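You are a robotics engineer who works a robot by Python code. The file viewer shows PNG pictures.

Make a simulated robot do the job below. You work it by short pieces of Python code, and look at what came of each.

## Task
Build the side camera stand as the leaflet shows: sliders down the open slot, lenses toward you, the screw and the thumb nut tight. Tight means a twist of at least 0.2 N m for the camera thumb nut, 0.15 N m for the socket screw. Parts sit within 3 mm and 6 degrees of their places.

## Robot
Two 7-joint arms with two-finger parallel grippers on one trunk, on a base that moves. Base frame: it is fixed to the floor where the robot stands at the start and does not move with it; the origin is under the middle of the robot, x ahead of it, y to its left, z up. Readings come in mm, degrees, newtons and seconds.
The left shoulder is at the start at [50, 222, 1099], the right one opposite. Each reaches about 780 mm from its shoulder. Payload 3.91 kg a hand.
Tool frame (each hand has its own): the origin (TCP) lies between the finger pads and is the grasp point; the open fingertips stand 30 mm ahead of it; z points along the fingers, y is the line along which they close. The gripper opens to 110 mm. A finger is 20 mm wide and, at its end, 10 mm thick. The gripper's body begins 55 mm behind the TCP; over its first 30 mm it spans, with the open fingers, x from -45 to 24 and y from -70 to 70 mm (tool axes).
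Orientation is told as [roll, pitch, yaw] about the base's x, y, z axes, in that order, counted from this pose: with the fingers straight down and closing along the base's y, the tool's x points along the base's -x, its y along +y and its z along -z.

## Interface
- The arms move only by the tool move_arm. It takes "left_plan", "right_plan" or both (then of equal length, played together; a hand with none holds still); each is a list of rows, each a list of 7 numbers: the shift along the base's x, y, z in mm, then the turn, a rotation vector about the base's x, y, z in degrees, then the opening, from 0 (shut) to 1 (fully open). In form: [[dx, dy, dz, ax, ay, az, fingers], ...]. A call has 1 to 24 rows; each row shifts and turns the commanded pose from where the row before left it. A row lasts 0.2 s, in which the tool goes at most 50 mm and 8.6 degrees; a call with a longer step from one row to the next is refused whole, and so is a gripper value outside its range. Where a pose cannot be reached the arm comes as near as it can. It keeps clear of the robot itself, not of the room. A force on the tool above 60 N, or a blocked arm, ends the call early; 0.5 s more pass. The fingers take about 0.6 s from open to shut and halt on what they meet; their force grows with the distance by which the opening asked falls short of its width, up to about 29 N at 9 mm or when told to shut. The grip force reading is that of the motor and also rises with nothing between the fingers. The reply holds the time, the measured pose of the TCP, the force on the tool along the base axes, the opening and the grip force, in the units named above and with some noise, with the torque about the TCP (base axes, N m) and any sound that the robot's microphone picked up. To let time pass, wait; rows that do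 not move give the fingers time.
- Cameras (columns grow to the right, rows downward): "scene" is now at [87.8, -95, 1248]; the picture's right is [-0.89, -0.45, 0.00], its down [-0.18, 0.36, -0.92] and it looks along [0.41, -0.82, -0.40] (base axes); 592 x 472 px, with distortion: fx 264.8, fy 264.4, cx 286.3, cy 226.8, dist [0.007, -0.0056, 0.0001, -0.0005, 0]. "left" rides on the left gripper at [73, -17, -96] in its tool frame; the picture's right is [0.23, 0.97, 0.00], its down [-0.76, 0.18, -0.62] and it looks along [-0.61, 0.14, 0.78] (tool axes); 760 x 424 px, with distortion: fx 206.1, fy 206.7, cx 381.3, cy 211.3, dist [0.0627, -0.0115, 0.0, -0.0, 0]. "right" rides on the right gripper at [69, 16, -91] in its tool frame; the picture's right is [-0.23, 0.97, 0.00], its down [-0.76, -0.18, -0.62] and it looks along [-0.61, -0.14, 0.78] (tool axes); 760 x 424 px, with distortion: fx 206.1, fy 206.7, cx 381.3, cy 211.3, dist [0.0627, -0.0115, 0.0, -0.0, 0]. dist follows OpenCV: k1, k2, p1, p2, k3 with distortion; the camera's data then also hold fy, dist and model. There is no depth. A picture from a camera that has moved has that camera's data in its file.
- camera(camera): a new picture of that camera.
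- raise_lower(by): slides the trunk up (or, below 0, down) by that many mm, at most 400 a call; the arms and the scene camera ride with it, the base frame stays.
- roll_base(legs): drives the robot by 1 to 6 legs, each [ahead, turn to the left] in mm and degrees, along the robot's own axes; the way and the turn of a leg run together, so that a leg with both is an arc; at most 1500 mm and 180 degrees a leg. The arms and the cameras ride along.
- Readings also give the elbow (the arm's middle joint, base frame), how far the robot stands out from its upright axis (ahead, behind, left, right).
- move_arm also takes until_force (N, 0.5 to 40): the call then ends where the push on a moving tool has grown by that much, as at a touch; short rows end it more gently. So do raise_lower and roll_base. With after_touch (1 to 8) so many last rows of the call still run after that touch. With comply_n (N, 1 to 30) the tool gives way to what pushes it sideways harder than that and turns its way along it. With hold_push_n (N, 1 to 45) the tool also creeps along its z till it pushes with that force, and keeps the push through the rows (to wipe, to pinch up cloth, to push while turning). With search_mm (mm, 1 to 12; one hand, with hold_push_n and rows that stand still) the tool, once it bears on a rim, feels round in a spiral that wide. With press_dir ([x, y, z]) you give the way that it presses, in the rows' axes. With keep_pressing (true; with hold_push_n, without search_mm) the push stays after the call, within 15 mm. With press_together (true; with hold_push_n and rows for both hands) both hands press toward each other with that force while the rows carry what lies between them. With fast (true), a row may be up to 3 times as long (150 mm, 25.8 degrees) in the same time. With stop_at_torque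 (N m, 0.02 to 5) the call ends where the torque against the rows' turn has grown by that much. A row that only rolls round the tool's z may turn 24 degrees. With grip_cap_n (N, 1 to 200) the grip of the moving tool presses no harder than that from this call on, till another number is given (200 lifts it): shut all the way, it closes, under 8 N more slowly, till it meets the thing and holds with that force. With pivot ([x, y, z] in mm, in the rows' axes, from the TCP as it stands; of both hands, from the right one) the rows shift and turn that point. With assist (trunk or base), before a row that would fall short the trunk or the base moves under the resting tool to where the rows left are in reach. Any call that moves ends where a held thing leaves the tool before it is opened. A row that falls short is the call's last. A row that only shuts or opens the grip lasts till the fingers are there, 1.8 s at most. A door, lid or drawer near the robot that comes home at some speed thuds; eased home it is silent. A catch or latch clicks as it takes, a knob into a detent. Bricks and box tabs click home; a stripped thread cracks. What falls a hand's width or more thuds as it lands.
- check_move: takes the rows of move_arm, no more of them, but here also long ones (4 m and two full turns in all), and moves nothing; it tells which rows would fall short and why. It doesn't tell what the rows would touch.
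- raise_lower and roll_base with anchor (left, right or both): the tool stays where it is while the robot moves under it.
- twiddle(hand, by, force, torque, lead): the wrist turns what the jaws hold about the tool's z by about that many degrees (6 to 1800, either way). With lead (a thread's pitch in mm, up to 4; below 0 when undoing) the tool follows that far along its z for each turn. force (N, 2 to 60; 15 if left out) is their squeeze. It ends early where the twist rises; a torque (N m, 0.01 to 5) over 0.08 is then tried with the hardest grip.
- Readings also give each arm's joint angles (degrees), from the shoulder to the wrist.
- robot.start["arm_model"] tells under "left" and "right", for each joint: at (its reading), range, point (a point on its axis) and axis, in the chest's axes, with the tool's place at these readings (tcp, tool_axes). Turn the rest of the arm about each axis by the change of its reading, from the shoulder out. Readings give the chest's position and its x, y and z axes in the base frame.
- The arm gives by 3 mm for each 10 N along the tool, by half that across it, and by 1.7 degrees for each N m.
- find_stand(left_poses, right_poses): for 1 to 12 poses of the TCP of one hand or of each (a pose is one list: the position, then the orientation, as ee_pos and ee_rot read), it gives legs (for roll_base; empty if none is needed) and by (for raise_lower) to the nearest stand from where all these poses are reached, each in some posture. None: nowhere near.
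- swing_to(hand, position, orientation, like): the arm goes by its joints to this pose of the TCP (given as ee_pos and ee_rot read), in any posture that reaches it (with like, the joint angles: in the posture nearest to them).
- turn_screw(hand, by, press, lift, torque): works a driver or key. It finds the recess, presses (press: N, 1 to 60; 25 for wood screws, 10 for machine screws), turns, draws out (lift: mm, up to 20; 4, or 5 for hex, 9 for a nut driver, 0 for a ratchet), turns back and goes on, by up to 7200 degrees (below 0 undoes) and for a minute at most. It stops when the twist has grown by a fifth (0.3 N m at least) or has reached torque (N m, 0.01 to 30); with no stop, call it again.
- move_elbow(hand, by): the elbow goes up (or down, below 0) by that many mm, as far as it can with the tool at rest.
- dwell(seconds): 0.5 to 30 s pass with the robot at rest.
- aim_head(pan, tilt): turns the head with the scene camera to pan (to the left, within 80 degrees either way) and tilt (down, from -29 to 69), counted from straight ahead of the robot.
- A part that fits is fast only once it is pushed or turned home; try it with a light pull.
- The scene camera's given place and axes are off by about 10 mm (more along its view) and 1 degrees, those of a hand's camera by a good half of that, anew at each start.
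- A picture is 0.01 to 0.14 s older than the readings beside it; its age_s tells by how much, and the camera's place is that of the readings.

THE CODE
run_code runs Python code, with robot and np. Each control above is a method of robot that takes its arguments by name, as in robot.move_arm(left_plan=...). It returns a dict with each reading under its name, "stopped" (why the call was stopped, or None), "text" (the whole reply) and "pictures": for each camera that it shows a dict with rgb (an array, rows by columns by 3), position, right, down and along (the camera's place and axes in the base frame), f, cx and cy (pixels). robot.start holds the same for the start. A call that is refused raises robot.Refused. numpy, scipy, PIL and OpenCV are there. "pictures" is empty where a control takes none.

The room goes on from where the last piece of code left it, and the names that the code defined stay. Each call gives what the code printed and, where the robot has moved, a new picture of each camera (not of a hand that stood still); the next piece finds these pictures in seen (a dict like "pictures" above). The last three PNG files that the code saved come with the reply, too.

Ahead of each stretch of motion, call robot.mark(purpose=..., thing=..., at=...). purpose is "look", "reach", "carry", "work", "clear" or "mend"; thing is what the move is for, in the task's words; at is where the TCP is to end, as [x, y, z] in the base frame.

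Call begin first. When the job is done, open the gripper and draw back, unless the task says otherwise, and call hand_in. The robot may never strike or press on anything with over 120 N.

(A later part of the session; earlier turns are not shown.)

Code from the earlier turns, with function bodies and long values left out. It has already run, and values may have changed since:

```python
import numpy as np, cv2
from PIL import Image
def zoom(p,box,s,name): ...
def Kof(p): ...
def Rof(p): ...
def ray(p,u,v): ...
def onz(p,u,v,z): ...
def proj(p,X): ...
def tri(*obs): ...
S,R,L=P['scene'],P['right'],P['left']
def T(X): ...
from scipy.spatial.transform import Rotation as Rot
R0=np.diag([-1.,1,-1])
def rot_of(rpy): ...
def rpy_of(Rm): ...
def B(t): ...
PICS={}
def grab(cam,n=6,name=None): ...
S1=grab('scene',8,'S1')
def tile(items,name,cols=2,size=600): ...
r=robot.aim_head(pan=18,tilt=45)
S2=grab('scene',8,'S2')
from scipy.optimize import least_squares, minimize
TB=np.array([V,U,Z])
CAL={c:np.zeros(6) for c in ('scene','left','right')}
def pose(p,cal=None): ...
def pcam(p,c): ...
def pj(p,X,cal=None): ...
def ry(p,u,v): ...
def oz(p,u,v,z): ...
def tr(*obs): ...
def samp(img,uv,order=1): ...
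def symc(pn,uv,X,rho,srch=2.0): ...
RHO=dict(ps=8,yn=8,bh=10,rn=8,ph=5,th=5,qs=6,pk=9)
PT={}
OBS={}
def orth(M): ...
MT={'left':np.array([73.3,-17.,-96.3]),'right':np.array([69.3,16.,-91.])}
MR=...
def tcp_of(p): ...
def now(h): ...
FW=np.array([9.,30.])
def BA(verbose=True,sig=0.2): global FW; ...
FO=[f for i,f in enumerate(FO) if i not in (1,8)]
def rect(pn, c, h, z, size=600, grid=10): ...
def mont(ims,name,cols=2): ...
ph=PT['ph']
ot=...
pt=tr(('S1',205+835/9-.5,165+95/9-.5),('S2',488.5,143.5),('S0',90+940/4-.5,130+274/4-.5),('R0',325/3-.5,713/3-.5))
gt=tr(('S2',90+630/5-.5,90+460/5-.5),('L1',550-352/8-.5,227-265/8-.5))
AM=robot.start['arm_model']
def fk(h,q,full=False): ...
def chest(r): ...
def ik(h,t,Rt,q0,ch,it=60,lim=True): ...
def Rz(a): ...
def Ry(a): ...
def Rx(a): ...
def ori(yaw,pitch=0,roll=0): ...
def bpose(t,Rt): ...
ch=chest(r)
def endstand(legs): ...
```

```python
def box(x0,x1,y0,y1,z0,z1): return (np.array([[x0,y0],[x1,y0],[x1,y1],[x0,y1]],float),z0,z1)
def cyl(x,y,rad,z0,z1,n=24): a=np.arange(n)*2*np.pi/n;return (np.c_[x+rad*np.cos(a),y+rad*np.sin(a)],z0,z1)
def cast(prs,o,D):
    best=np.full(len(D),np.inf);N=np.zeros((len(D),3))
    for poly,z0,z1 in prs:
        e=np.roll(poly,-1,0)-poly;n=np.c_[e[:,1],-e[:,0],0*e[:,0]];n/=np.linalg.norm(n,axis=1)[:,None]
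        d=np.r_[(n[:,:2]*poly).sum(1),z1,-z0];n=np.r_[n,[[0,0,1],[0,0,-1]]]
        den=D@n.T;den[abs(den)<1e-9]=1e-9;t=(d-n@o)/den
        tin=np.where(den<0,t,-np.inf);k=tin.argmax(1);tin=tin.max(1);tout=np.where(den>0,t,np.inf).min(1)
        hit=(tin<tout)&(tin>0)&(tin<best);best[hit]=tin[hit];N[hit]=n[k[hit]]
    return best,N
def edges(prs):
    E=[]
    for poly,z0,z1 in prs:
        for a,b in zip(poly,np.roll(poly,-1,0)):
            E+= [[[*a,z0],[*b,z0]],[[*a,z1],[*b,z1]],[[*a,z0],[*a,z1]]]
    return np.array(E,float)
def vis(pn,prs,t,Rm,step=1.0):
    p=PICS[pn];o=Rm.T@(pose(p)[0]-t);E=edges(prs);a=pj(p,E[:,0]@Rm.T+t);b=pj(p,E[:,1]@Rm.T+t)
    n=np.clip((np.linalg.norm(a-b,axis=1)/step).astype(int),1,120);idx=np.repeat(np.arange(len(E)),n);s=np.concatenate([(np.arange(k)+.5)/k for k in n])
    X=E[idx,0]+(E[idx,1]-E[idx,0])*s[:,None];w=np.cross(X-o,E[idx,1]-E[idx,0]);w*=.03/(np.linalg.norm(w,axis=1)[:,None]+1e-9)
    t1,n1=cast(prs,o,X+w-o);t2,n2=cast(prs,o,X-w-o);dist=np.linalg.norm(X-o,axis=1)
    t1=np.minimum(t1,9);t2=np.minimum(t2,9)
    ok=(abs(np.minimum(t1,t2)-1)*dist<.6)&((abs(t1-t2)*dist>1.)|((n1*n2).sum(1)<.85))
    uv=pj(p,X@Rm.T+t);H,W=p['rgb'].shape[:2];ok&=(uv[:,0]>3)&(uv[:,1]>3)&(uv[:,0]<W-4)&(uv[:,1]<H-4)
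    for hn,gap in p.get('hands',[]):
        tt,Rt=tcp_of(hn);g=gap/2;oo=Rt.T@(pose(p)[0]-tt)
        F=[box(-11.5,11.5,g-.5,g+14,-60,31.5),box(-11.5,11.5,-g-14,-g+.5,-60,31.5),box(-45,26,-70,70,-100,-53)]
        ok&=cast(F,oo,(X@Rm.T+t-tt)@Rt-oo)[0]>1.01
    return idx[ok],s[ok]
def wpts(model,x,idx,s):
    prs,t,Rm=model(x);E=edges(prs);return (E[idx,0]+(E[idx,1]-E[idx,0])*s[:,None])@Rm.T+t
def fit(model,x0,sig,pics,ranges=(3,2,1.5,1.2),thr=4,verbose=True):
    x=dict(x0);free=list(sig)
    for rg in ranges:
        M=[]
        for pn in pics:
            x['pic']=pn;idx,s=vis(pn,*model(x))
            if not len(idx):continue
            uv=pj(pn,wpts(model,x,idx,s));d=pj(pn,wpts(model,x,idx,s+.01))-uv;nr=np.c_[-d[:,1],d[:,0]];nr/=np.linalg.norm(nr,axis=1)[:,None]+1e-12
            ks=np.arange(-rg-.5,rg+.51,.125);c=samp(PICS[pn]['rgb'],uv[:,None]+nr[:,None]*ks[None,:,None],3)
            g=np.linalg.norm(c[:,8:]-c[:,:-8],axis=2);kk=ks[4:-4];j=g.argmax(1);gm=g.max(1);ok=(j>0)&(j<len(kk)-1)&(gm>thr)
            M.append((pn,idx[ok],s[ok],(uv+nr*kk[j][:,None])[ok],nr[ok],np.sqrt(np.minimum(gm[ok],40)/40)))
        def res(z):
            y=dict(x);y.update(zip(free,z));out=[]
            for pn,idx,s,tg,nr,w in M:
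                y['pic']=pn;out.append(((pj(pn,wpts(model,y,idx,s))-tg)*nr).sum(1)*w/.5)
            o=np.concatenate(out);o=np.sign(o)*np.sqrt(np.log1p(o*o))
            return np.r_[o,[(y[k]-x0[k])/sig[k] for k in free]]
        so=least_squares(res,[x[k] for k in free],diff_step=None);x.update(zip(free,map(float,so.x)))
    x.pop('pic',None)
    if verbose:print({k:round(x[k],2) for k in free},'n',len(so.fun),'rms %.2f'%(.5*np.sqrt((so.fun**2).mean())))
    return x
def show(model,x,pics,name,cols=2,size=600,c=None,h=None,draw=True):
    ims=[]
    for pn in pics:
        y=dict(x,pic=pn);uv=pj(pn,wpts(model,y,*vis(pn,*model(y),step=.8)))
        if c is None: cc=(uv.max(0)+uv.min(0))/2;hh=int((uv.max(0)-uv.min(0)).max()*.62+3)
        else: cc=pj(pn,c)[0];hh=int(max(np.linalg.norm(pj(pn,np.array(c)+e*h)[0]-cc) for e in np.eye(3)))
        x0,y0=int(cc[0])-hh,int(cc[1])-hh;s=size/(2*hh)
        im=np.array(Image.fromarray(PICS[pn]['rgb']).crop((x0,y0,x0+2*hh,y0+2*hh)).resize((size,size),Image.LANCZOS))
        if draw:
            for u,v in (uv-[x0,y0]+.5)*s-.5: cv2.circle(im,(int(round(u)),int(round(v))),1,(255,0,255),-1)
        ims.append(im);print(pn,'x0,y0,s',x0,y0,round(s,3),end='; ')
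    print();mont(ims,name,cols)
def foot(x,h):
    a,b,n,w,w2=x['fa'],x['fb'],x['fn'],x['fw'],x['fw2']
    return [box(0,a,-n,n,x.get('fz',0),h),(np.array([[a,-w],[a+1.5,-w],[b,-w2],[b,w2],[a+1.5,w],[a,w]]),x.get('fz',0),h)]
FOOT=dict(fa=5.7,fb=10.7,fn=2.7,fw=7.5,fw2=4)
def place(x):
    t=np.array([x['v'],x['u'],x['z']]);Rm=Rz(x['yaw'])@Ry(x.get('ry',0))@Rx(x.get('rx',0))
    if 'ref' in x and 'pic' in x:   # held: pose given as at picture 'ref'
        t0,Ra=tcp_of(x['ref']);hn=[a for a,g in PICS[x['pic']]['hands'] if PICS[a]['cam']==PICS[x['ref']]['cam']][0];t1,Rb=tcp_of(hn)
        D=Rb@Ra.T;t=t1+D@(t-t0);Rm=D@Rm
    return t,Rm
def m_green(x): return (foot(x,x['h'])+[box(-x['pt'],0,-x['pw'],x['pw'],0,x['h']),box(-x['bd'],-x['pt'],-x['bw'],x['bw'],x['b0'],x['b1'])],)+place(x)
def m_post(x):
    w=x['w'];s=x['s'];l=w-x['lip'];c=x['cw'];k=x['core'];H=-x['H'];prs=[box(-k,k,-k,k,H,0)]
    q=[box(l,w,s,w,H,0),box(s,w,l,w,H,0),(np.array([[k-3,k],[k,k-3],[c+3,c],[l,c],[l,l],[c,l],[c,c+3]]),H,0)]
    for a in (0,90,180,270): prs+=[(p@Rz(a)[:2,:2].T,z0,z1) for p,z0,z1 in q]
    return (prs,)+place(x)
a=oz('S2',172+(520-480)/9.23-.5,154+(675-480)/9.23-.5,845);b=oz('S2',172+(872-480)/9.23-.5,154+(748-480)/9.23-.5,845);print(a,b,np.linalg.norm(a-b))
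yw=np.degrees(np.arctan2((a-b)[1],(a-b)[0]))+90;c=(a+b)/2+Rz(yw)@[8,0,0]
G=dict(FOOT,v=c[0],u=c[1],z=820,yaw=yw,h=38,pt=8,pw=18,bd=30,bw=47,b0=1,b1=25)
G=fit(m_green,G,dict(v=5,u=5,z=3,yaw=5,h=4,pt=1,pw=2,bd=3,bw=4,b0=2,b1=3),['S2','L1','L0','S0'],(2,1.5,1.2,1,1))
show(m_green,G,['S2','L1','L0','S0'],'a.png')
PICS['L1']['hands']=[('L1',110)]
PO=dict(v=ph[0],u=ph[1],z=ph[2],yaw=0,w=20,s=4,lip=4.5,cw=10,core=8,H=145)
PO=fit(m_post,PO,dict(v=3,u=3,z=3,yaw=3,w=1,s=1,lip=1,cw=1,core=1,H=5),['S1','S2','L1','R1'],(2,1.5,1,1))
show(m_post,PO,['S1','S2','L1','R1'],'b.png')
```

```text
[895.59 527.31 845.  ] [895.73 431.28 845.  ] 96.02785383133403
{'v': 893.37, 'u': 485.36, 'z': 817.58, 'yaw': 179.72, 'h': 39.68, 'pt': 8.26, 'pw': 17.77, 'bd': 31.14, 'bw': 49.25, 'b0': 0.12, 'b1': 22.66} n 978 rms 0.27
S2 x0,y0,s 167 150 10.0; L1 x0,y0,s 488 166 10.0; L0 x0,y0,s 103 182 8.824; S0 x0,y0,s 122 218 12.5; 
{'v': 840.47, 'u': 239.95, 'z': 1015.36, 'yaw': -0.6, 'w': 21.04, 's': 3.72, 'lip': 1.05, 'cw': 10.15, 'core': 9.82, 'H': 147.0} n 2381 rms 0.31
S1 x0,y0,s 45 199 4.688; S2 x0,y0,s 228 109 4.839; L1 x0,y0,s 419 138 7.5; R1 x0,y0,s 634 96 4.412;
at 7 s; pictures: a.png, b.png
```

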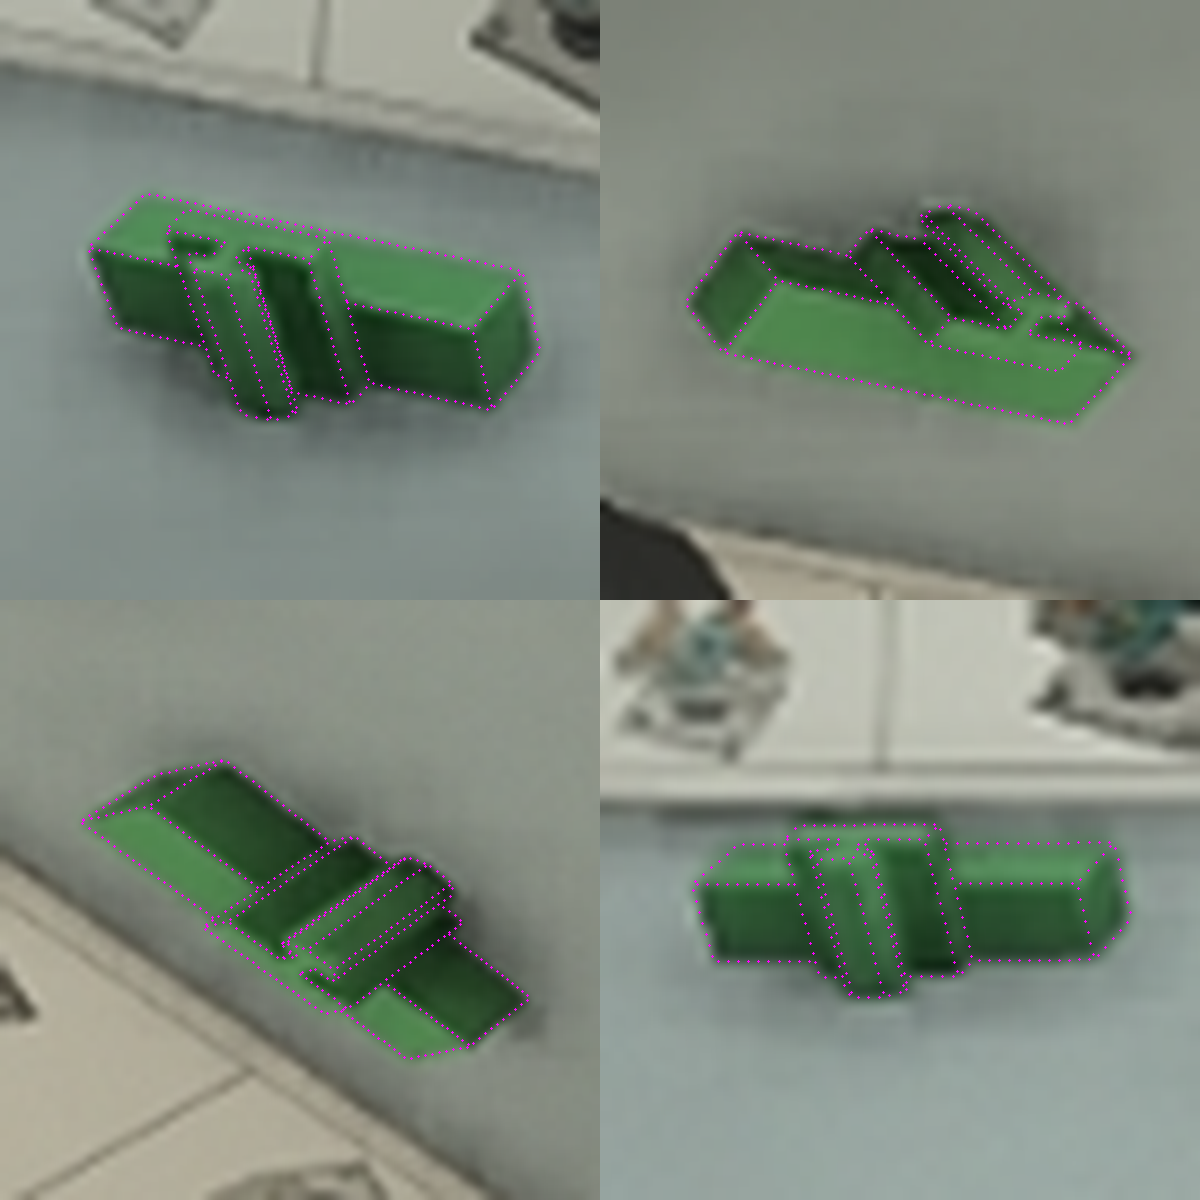

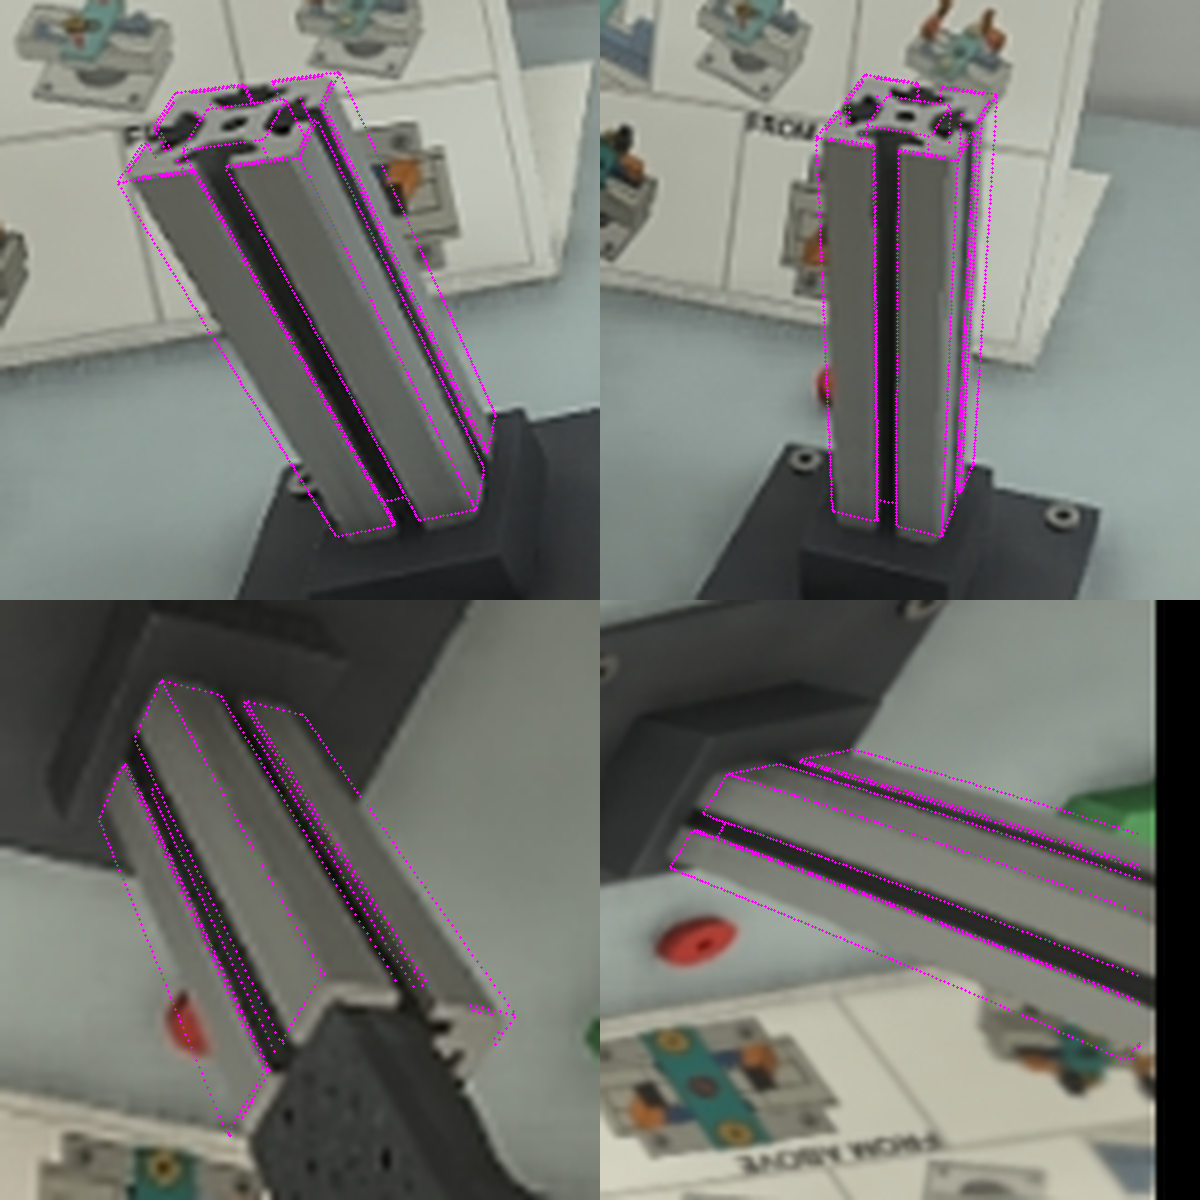

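```python
from scipy.interpolate import PchipInterpolator
from scipy.spatial.transform import Slerp
GAP={'left':110.,'right':110.};LOG=[]
def path(h,wps,vmax=42,wmax=8.0,start=None,n=None):
    t0,Ra=start[:2] if start else now(h);g0=start[2] if start and len(start)>2 else GAP[h]
    Ps=[t0];Rs=[Ra];Gs=[g0]
    for w in wps:
        Ps.append(np.array(w[0],float) if w[0] is not None else Ps[-1]);Rs.append(w[1] if len(w)>1 and w[1] is not None else Rs[-1]);Gs.append(w[2] if len(w)>2 else Gs[-1])
    s=np.r_[0,np.cumsum([max(np.linalg.norm(Ps[i+1]-Ps[i])/vmax,np.degrees(Rot.from_matrix(Rs[i+1]@Rs[i].T).magnitude())/wmax,1e-3) for i in range(len(wps))])]
    fp=PchipInterpolator(s,np.array(Ps));fr=Slerp(s,Rot.from_matrix(np.array(Rs)))
    ss=np.linspace(0,s[-1],400);rr=fr(ss);c=np.r_[0,np.cumsum(np.maximum(np.linalg.norm(np.diff(fp(ss),axis=0),axis=1)/vmax,np.degrees((rr[1:]*rr[:-1].inv()).magnitude())/wmax)+1e-9)]
    def wts(n): i=np.arange(n);return np.minimum(1,np.minimum((i+1)*.5,(n-i)*.4))
    if n is None:
        n=1
        while wts(n).sum()<c[-1]:n+=1
    w=wts(n);si=np.clip(np.interp(np.r_[0,np.cumsum(w)]/w.sum()*c[-1],c,ss),0,s[-1])
    return fp(si),fr(si),np.interp(si,s,Gs)
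def rows(pa):
    P_,Rr,Gg=pa
    return np.c_[np.diff(P_,axis=0)@TB,np.degrees((Rr[1:]*Rr[:-1].inv()).as_rotvec())@TB,np.clip(Gg[1:]/110,0,1)].tolist()
def sim(h,pa,q=None,ch=None,every=3):
    q=r[h+'_joint angles'] if q is None else q;ch=ch or chest(r)
    for i,(t,Rm) in enumerate(zip(pa[0],pa[1].as_matrix())):
        q,e,el=ik(h,t,Rm,q,ch)
        if every and (i%every==0 or i==len(pa[0])-1):print(i,t.round(0),q.round(0),'err %.1f'%e,'elbow',el.round(0))
    return q
def ypr(Rm): return Rot.from_matrix(Rm@R0.T).as_euler('ZYX',degrees=True)
def rep(rr,hs):
    global r
    r=dict(r,**rr)
    if rr.get('stopped'):print('STOPPED',rr['stopped'])
    known=set(robot.start)
    ex={k:v for k,v in rr.items() if k not in known}
    if ex:print(ex)
    for h in ('left','right'):
        t,Rm=now(h);LOG.append((h,Rm.T@(TB@rr[h+'_ee_pos']-t)-MT[h]))
        if h in hs:print(h,'t=%.1f'%rr['time'],t,ypr(Rm),'F',TB@rr[h+'_wrist_force'],'M',TB@rr[h+'_moment'],'gap',rr[h+'_finger_gap'],rr[h+'_grasp_force'],'q',np.round(rr[h+'_joint angles']),'el',(TB@rr[h+'_elbow']).round(0),'chest z',rr['chest position'][2])
    return rr
def go(h,wps,vmax=42,wmax=8.0,still=0,**kw):
    pa=path(h,wps,vmax,wmax);rw=rows(pa);rw+=[[0]*6+[rw[-1][6]]]*still
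    k=-(-len(rw)//24);m=-(-len(rw)//k)
    for i in range(0,len(rw),m):
        rr=robot.move_arm(**{h+'_plan':rw[i:i+m]},**kw)
        if rr['stopped']:break
    GAP[h]=float(pa[2][-1]);return rep(rr,[h])
def rel(h,d,n=1,gap=None,rot=(0,0,0),still=0,**kw):
    if gap is not None:GAP[h]=gap
    g=GAP[h]/110;rw=[list(map(float,np.r_[TB.T@np.array(d,float)/n,TB.T@np.array(rot,float)/n,g]))]*n+[[0]*6+[g]]*still
    return rep(robot.move_arm(**{h+'_plan':rw},**kw),[h])
def chk(h,wps):
    print(robot.check_move(**{h+'_plan':rows(path(h,wps,n=24))})['text'])
def mark(p,thing,t): robot.mark(purpose=p,thing=thing,at=[float(a) for a in TB.T@np.array(t,float)])
def snap(k,cams='SL',n=5):
    for c in 'LR': grab({'L':'left','R':'right'}[c],n if c in cams else 1,c+str(k))
    if 'S' in cams:grab('scene',n,'S'+str(k))
    for c in set(cams+'LR'):PICS[c+str(k)]['hands']=[('L'+str(k),r['left_finger_gap']),('R'+str(k),r['right_finger_gap'])]
def tipto(tip,Rm): return np.array(tip,float)-30*Rm[:,2]
Rg=ori(89.7,-30);tg=tipto([913.2,454.5,826],Rg)
W1=([850,280,1105],ori(50,-12),80);W2=(tg+[0,-10,65],Rg,56)
q=sim('left',path('left',[W1,([900,400,1030],ori(80,-25)),W2,(tg,Rg)]))
Rp=ori(-90.3,-30);tp=tipto([801,271.5,1015+20],Rp)
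q=sim('left',path('left',[(tg+[0,0,60],Rg),([790,400,1030],ori(0,-30)),(tp,Rp),(tp-[0,0,165],Rp)],start=(tg,Rg)),q)
chk('left',[W1,([900,400,1030],ori(80,-25)),W2,(tg,Rg),(tg+[0,0,60],Rg),([790,400,1030],ori(0,-30)),(tp,Rp),(tp-[0,0,165],Rp)])
```

```text
0 [ 764.   89. 1177.] [ 123.    6.  -83.   70.  119. -109.   71.] err 0.2 elbow [ 661.  338. 1262.]
3 [ 797.  160. 1156.] [ 125.   17.  -92.   78.  117. -105.   82.] err 0.0 elbow [ 649.  393. 1265.]
6 [ 835.  244. 1122.] [ 125.   27. -101.   83.  110. -101.   94.] err 0.0 elbow [ 637.  444. 1252.]
9 [ 873.  334. 1080.] [ 123.   33. -109.   82.  100.  -99.  105.] err 0.0 elbow [ 632.  472. 1233.]
12 [ 903.  407. 1015.] [ 116.   34. -117.   75.   90.  -97.  117.] err 0.0 elbow [ 646.  476. 1203.]
15 [913. 433. 899.] [ 102.   32. -119.   70.   83.  -90.  126.] err 0.0 elbow [ 668.  469. 1143.]
17 [913. 440. 852.] [  96.   32. -118.   68.   79.  -86.  127.] err 0.0 elbow [ 672.  469. 1116.]
0 [913. 440. 852.] [  95.   33. -117.   68.   79.  -86.  127.] err 0.0 elbow [ 671.  470. 1113.]
3 [910. 439. 931.] [ 104.   37. -113.   76.   78.  -92.  119.] err 0.0 elbow [ 653.  491. 1149.]
6 [878. 433. 974.] [ 111.   49. -111.   96.   74.  -91.  104.] err 0.0 elbow [ 609.  538. 1166.]
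9 [ 832.  422. 1004.] [ 116.   62. -107.  114.   73.  -88.   86.] err 0.0 elbow [ 556.  578. 1162.]
12 [ 796.  408. 1023.] [ 118.   72. -102.  124.   78.  -84.   64.] err 0.0 elbow [ 512.  601. 1147.]
15 [ 790.  389. 1036.] [117.  75. -98. 123.  88. -77.  37.] err 0.0 elbow [ 498.  607. 1139.]
18 [ 794.  354. 1047.] [114.  72. -94. 118.  99. -74.  13.] err 0.0 elbow [ 513.  602. 1142.]
21 [ 798.  315. 1056.] [110.  65. -90. 111. 110. -74. -11.] err 0.0 elbow [ 544.  587. 1147.]
24 [ 801.  289. 1061.] [106.  58. -87. 102. 119. -80. -35.] err 0.0 elbow [ 578.  567. 1147.]
27 [801. 286. 986.] [ 96.  58. -88. 103. 116. -75. -48.] err 0.0 elbow [ 583.  568. 1117.]
30 [801. 286. 896.] [ 85.  59. -91. 103. 110. -65. -52.] err 0.0 elbow [ 583.  568. 1084.]
every row is in reach
at 7 s; pictures: scene
```

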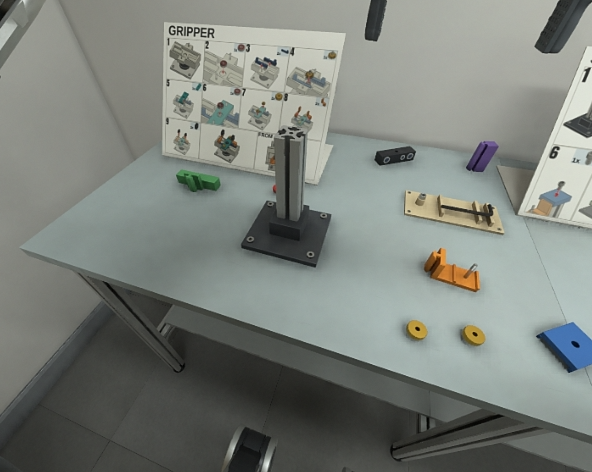

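```python
mark('reach','green slider',tg)
go('left',[W1]);snap(3)
```

```text
{"left joints allow a turn about the tool's z of": [270.0, -70.0]}
left t=9.5 [ 849.37  279.42 1104.33] [ 50.09 -11.81  -0.02] F [-0.18 -0.13 -0.5 ] M [-0.03 -0.02 -0.01] gap 81.2 0.1 q [ 122.   31. -101.   84.  105. -101.  100.] el [ 637.  463. 1236.] chest z 1098.6
at 10 s; pictures: scene, left
```

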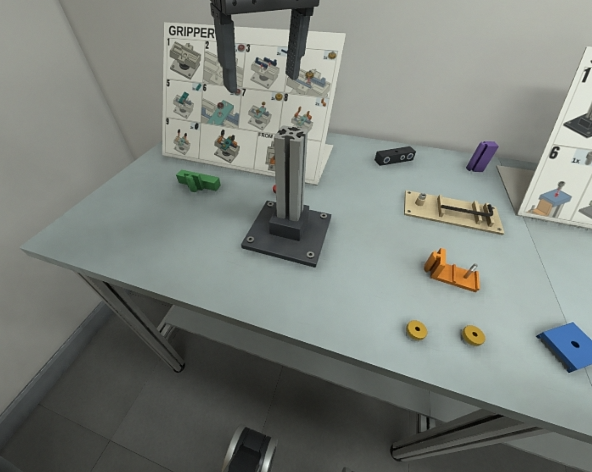

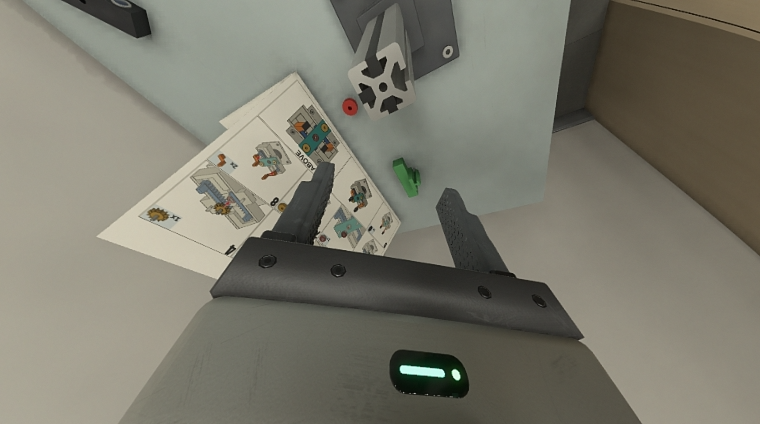

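```python
def auto(pn,keys=None,srch=2.5,thr=.15):
    H,W=PICS[pn]['rgb'].shape[:2]
    for k in keys or PT:
        o,Rm=pose(pn);c=(PT[k]-o)@Rm
        if c[2]<20 or np.hypot(c[0],c[1])/c[2]>2:continue
        uv=pj(pn,PT[k])[0]
        if not(6<uv[0]<W-7 and 6<uv[1]<H-7):continue
        c,f=symc(pn,uv,PT[k],RHO[k[:2]],srch)
        if f<thr and np.linalg.norm(c-uv)<srch+.5:OBS[(k,pn)]=c;print(k,(c-uv).round(1),round(f,2),end=' | ')
    print()
auto('L3',['ph','rn','ps1'],4)
BA()
ph=PT['ph'];mont([rect('L3',ph,28,ph[2],1000,5)],'a.png',1)
```

```text
rn [ 0.1 -0.1] 0.01 | ps1 [ 0.6 -0.5] 0.02 | 
scene [-1.27  4.83 19.57 -1.07 -0.07  0.1 ] sd [0.4  0.51 0.4  0.06 0.04 0.03]
left [-5.92 -2.13 -9.61 -0.24  0.12 -0.23] sd [0.35 0.43 0.56 0.07 0.04 0.03]
right [  0.51   0.12 -17.27   0.09  -0.09   0.36] sd [0.26 0.4  0.49 0.05 0.03 0.02]
FW [ 9.15 30.12]
ps1 [778.63 296.42 834.16] [0.33 0.32 0.7 ]
ps2 [778.61 184.52 833.7 ] [0.54 0.32 0.82]
ps3 [880.77 184.07 833.6 ] [0.63 0.42 0.88]
yn1 [715.58 -62.47 831.61] [0.32 0.23 0.63]
yn2 [699.27  11.51 831.61] [0.31 0.22 0.64]
bh [ 741.06 -186.92  832.44] [0.35 0.3  0.66]
rn [941.15 299.75 831.36] [0.53 0.42 0.8 ]
ph [ 843.    241.48 1013.59] [2.39 1.06 1.47]
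th1 [957.33  21.56 823.66] [1.46 0.45 1.51]
th2 [1030.59   20.47  816.42] [6.42 0.55 4.94]
th3 [ 957.22 -143.11  823.15] [1.16 0.63 1.23]
qs1 [ 725.51 -293.5   823.95] [0.52 0.52 0.91]
pk1 [ 757.37 -320.81  839.59] [0.41 0.46 0.75]
pk2 [ 757.15 -391.13  839.55] [0.61 0.73 1.03]
S1 13 rms 0.08 []
S2 9 rms 0.11 []
S0 4 rms 0.09 []
L0 3 rms 0.05 []
L1 9 rms 0.12 []
R1 8 rms 0.08 []
R0 7 rms 0.12 []
L3 2 rms 0.06 []
fingers [ 0.52 -0.01 -0.9  -0.88 -0.36  0.12  0.15 -0.41  0.31  0.32 -0.79  0.18
 -0.58 -1.45 -0.62 -0.4  -0.8  -0.81 -0.39 -0.76]
at 10 s; pictures: a.png
```

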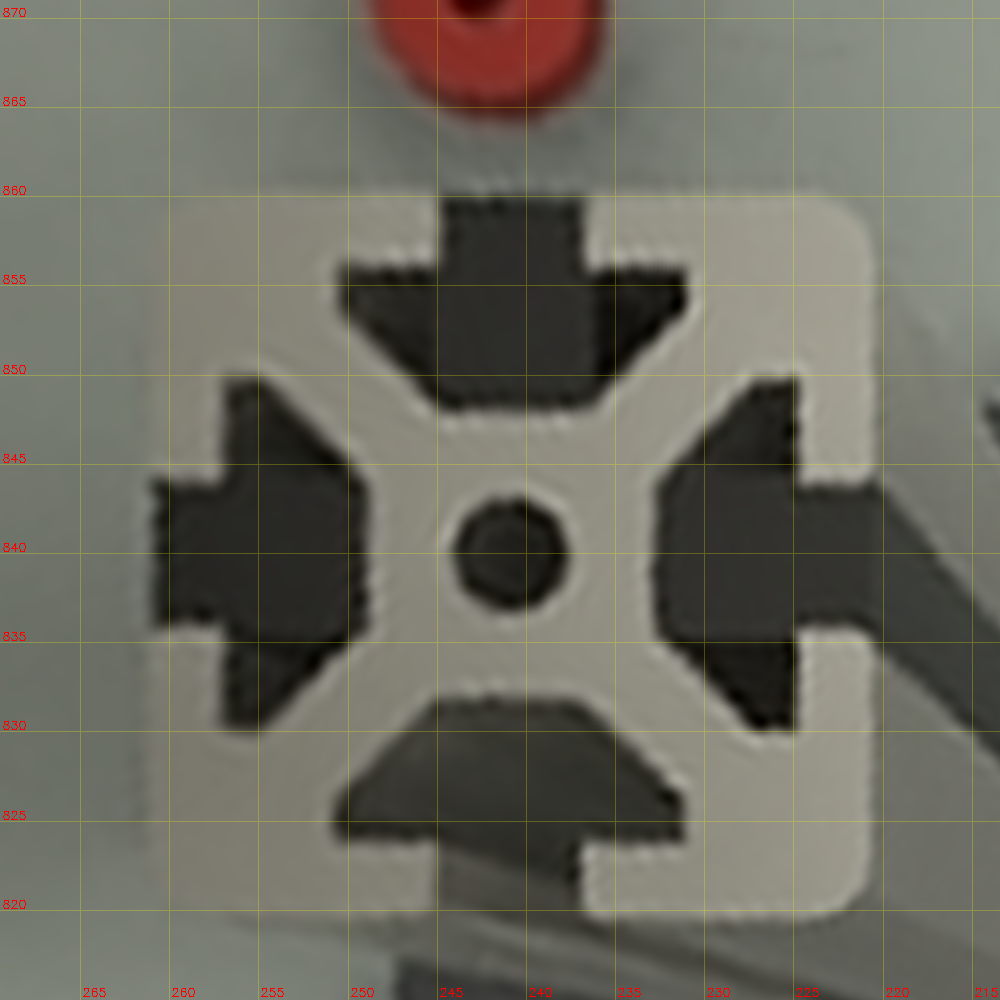

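```python
PT['ph']=np.array([839.9,240.8,1013.6]);auto('L3',['ph']);PT.pop('th2');BA(False);print(PT['ph'],PT['ps1'],CAL)
go('left',[([900,400,1030],ori(80,-25)),W2]);snap(4)
G=fit(m_green,G,dict(v=2,u=2,z=2,yaw=2,h=1,pt=.5,pw=1,bd=1,bw=1,b1=1),['S2','L1','L3','L4'],(3,2,1.5,1,1))
show(m_green,G,['L3','L4'],'a.png',2,700)
```

```text
ph [ 0. -0.] 0.01 | 
[ 839.51  240.09 1015.54] [778.51 296.37 834.27] {'scene': array([-1.11,  5.05, 19.34, -1.04, -0.08,  0.1 ]), 'left': array([-6.03, -2.11, -9.81, -0.24,  0.13, -0.23]), 'right': array([  0.54,   0.1 , -17.34,   0.09,  -0.09,   0.36])}
{"left joints allow a turn about the tool's z of": [290.0, -40.0]}
left t=11.8 [914.17 431.11 917.38] [ 89.53 -29.93  -0.1 ] F [ 0.89 -0.68  0.  ] M [-0.04  0.    0.  ] gap 56.0 0.0 q [ 104.   32. -120.   70.   84.  -91.  125.] el [ 667.  466. 1156.] chest z 1098.8
{'v': 892.53, 'u': 484.74, 'z': 818.55, 'yaw': 179.84, 'h': 41.07, 'pt': 7.91, 'pw': 18.06, 'bd': 31.24, 'bw': 49.19, 'b1': 22.58} n 1227 rms 0.29
L3 x0,y0,s 379 149 12.963; L4 x0,y0,s 337 87 6.14;
at 12 s; pictures: scene, left, a.png
```

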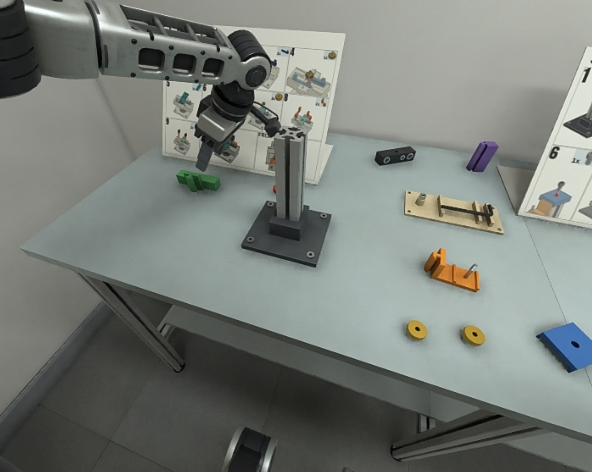

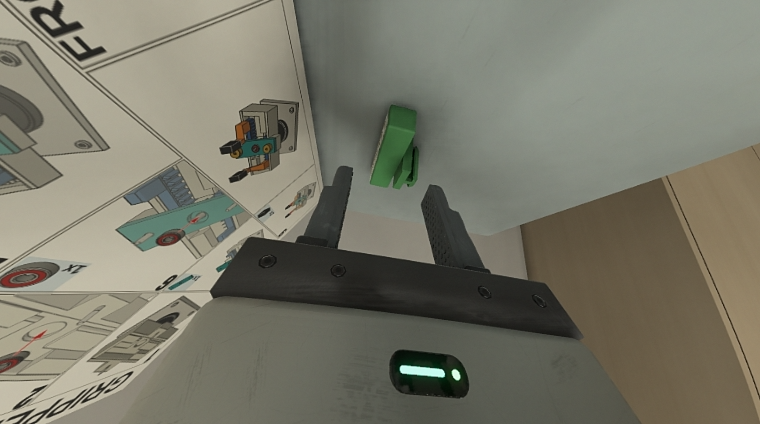

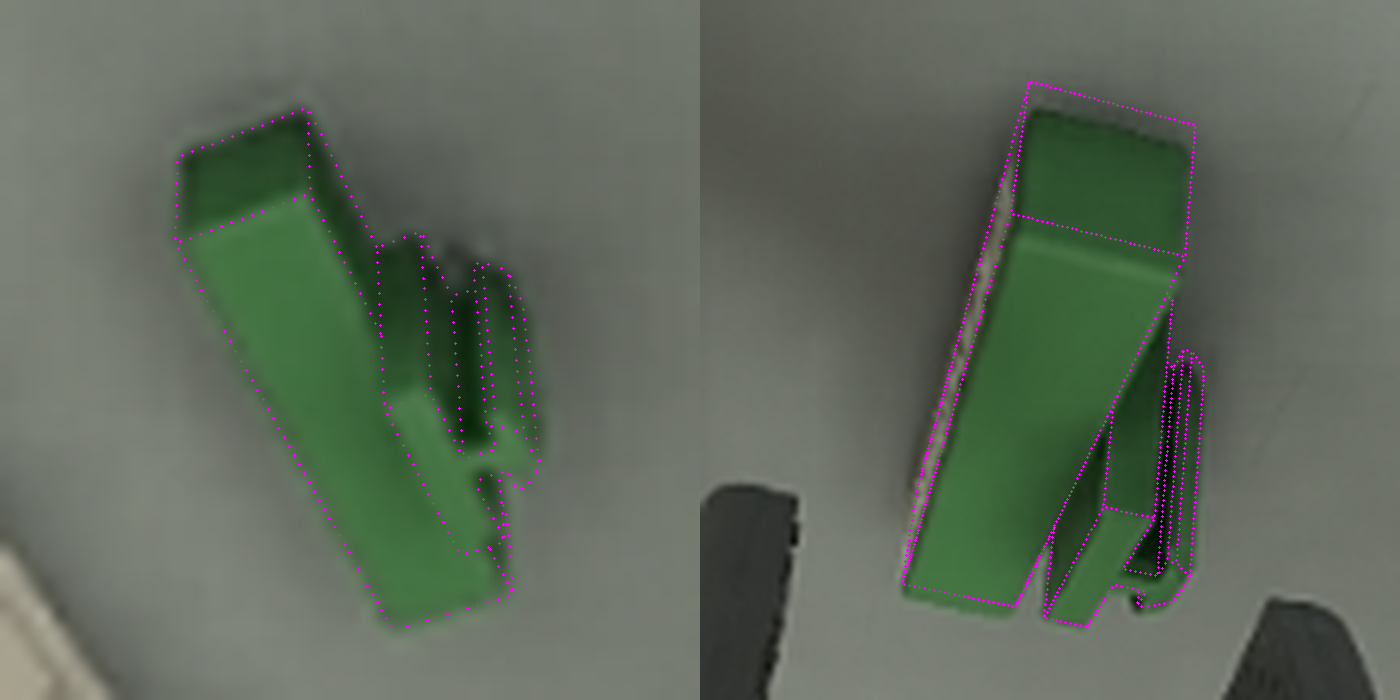

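```python
G2=dict(G,z=820,bw=48,b1=24,bd=30,h=40)
G2=fit(m_green,G2,dict(v=2,u=2,z=2,yaw=2,h=1,pt=.5,pw=1,bd=1,bw=1,b1=1,b0=1),['S2','L1','L3','L4'],(3,2,1.5,1,1))
show(m_green,G2,['L3','L4','S2','L1'],'a.png',2,600)
zoom(PICS['S4'],(180,20,320,200),6,'b.png')
zoom(PICS['L4'],(355,95,435,200),10,'c.png')
```

```text
{'v': 892.54, 'u': 485.45, 'z': 818.55, 'yaw': 179.67, 'h': 41.04, 'pt': 7.73, 'pw': 18.52, 'bd': 31.29, 'bw': 47.66, 'b1': 23.19, 'b0': 1.39} n 1184 rms 0.31
L3 x0,y0,s 379 150 11.111; L4 x0,y0,s 337 90 5.357; S2 x0,y0,s 167 150 10.0; L1 x0,y0,s 490 168 10.345;
at 12 s; pictures: a.png, b.png, c.png
```

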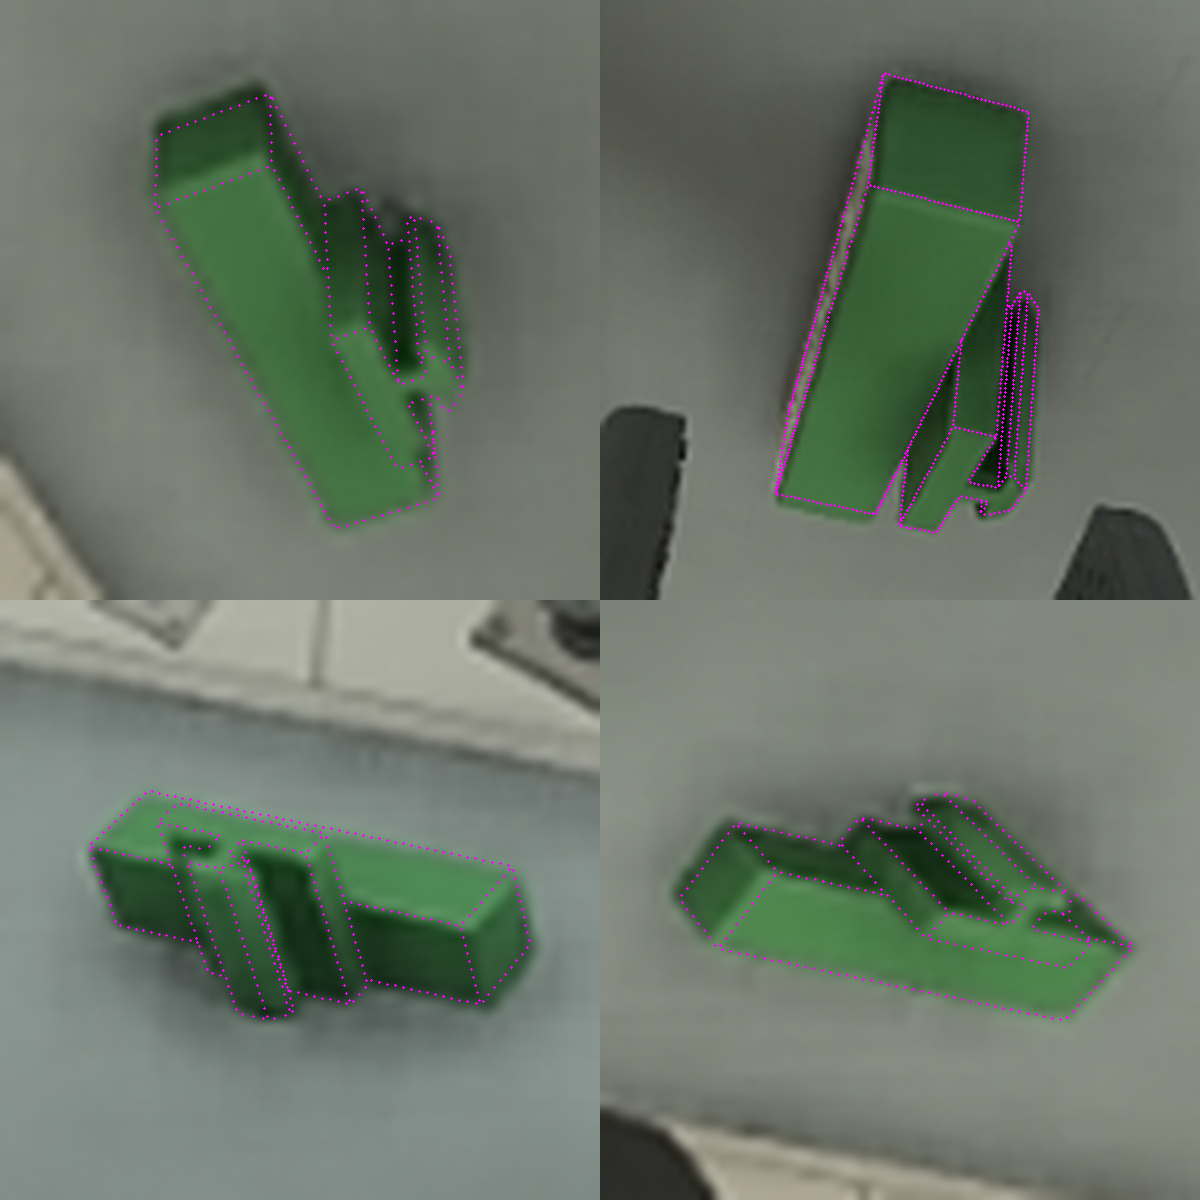

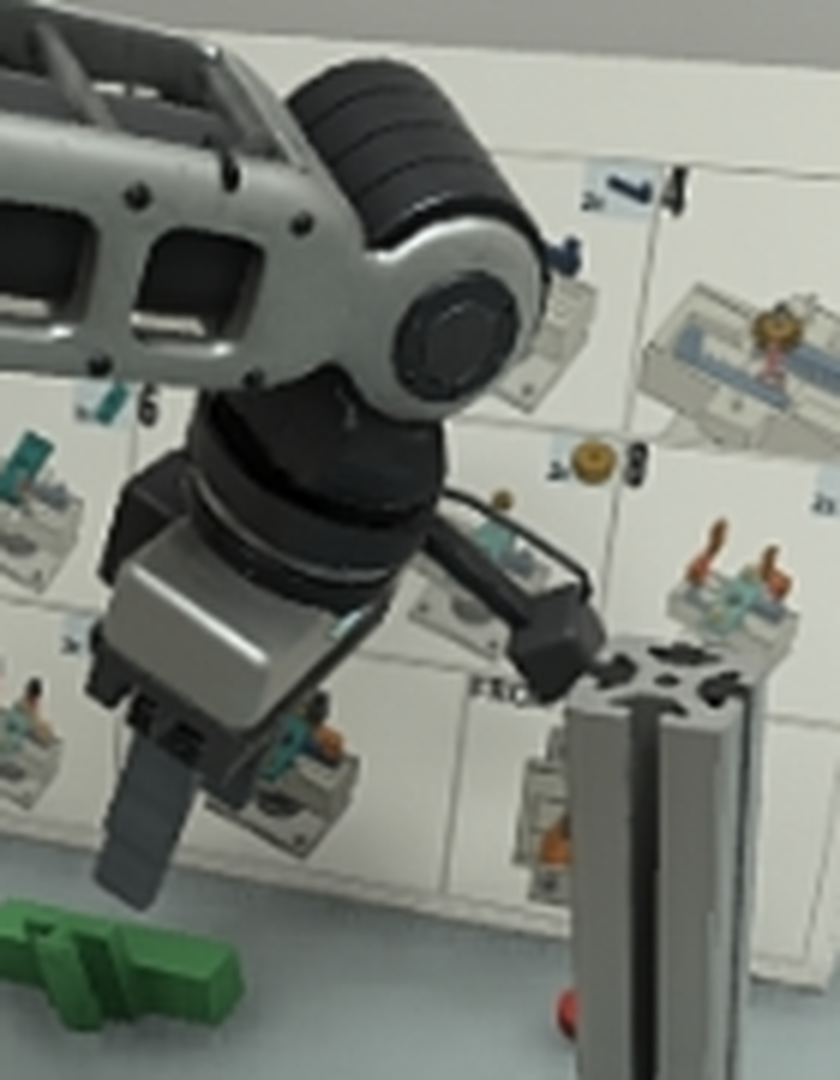

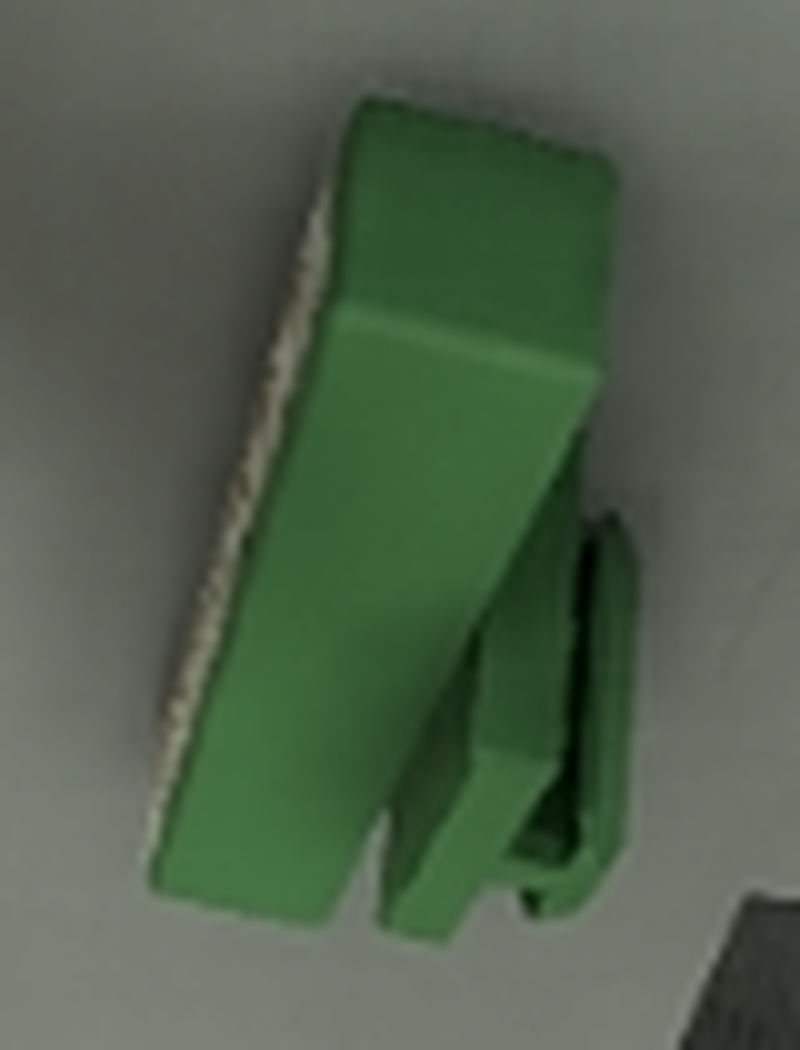

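```python
print(seen['left']['position'],PICS['L4']['position'],seen['left']['age_s'])
g=lambda p:cv2.cvtColor(p['rgb'],cv2.COLOR_RGB2GRAY).astype(np.float32)[20:180,100:440]
print(cv2.phaseCorrelate(g(seen['left']),g(PICS['L4'])))
A0=oz('S2',317.5,184,820);A1=oz('S2',162,155,820);A2=tr(('S2',346,33),('S1',136.5,114),('S0',233,151.5))[0]
e1=(A1-A0);e1[0]=-e1[1]*-.003;e1/=np.linalg.norm(e1);e2=A2-A0;e2-=e1*(e2@e1);e2/=np.linalg.norm(e2)
def lrect(pn):
    a,b=np.meshgrid(np.arange(430,-10,-1.),np.arange(310,-10,-1.));X=A0+a[...,None]*e1+b[...,None]*e2
    o,Rm=pose(pn);c=(X-o)@Rm;uv=pj(pn,X.reshape(-1,3)).reshape(*a.shape,2).astype(np.float32);uv[(c[...,2]<1)|(np.hypot(c[...,0],c[...,1])>2.1*c[...,2])]=-99
    return cv2.remap(PICS[pn]['rgb'],uv[...,0],uv[...,1],cv2.INTER_CUBIC),X
mont([lrect(n)[0] for n in ('S2','S1','L0','L1','L3','L4','R1','S0')],'a.png',3)
```

```text
[ 710.4 -680.   964.3] [ 710.4 -680.   964.3] 0.048
((-0.006087699532258739, -0.0147909583654382), 1.0035195804304546)
at 12 s; pictures: a.png
```

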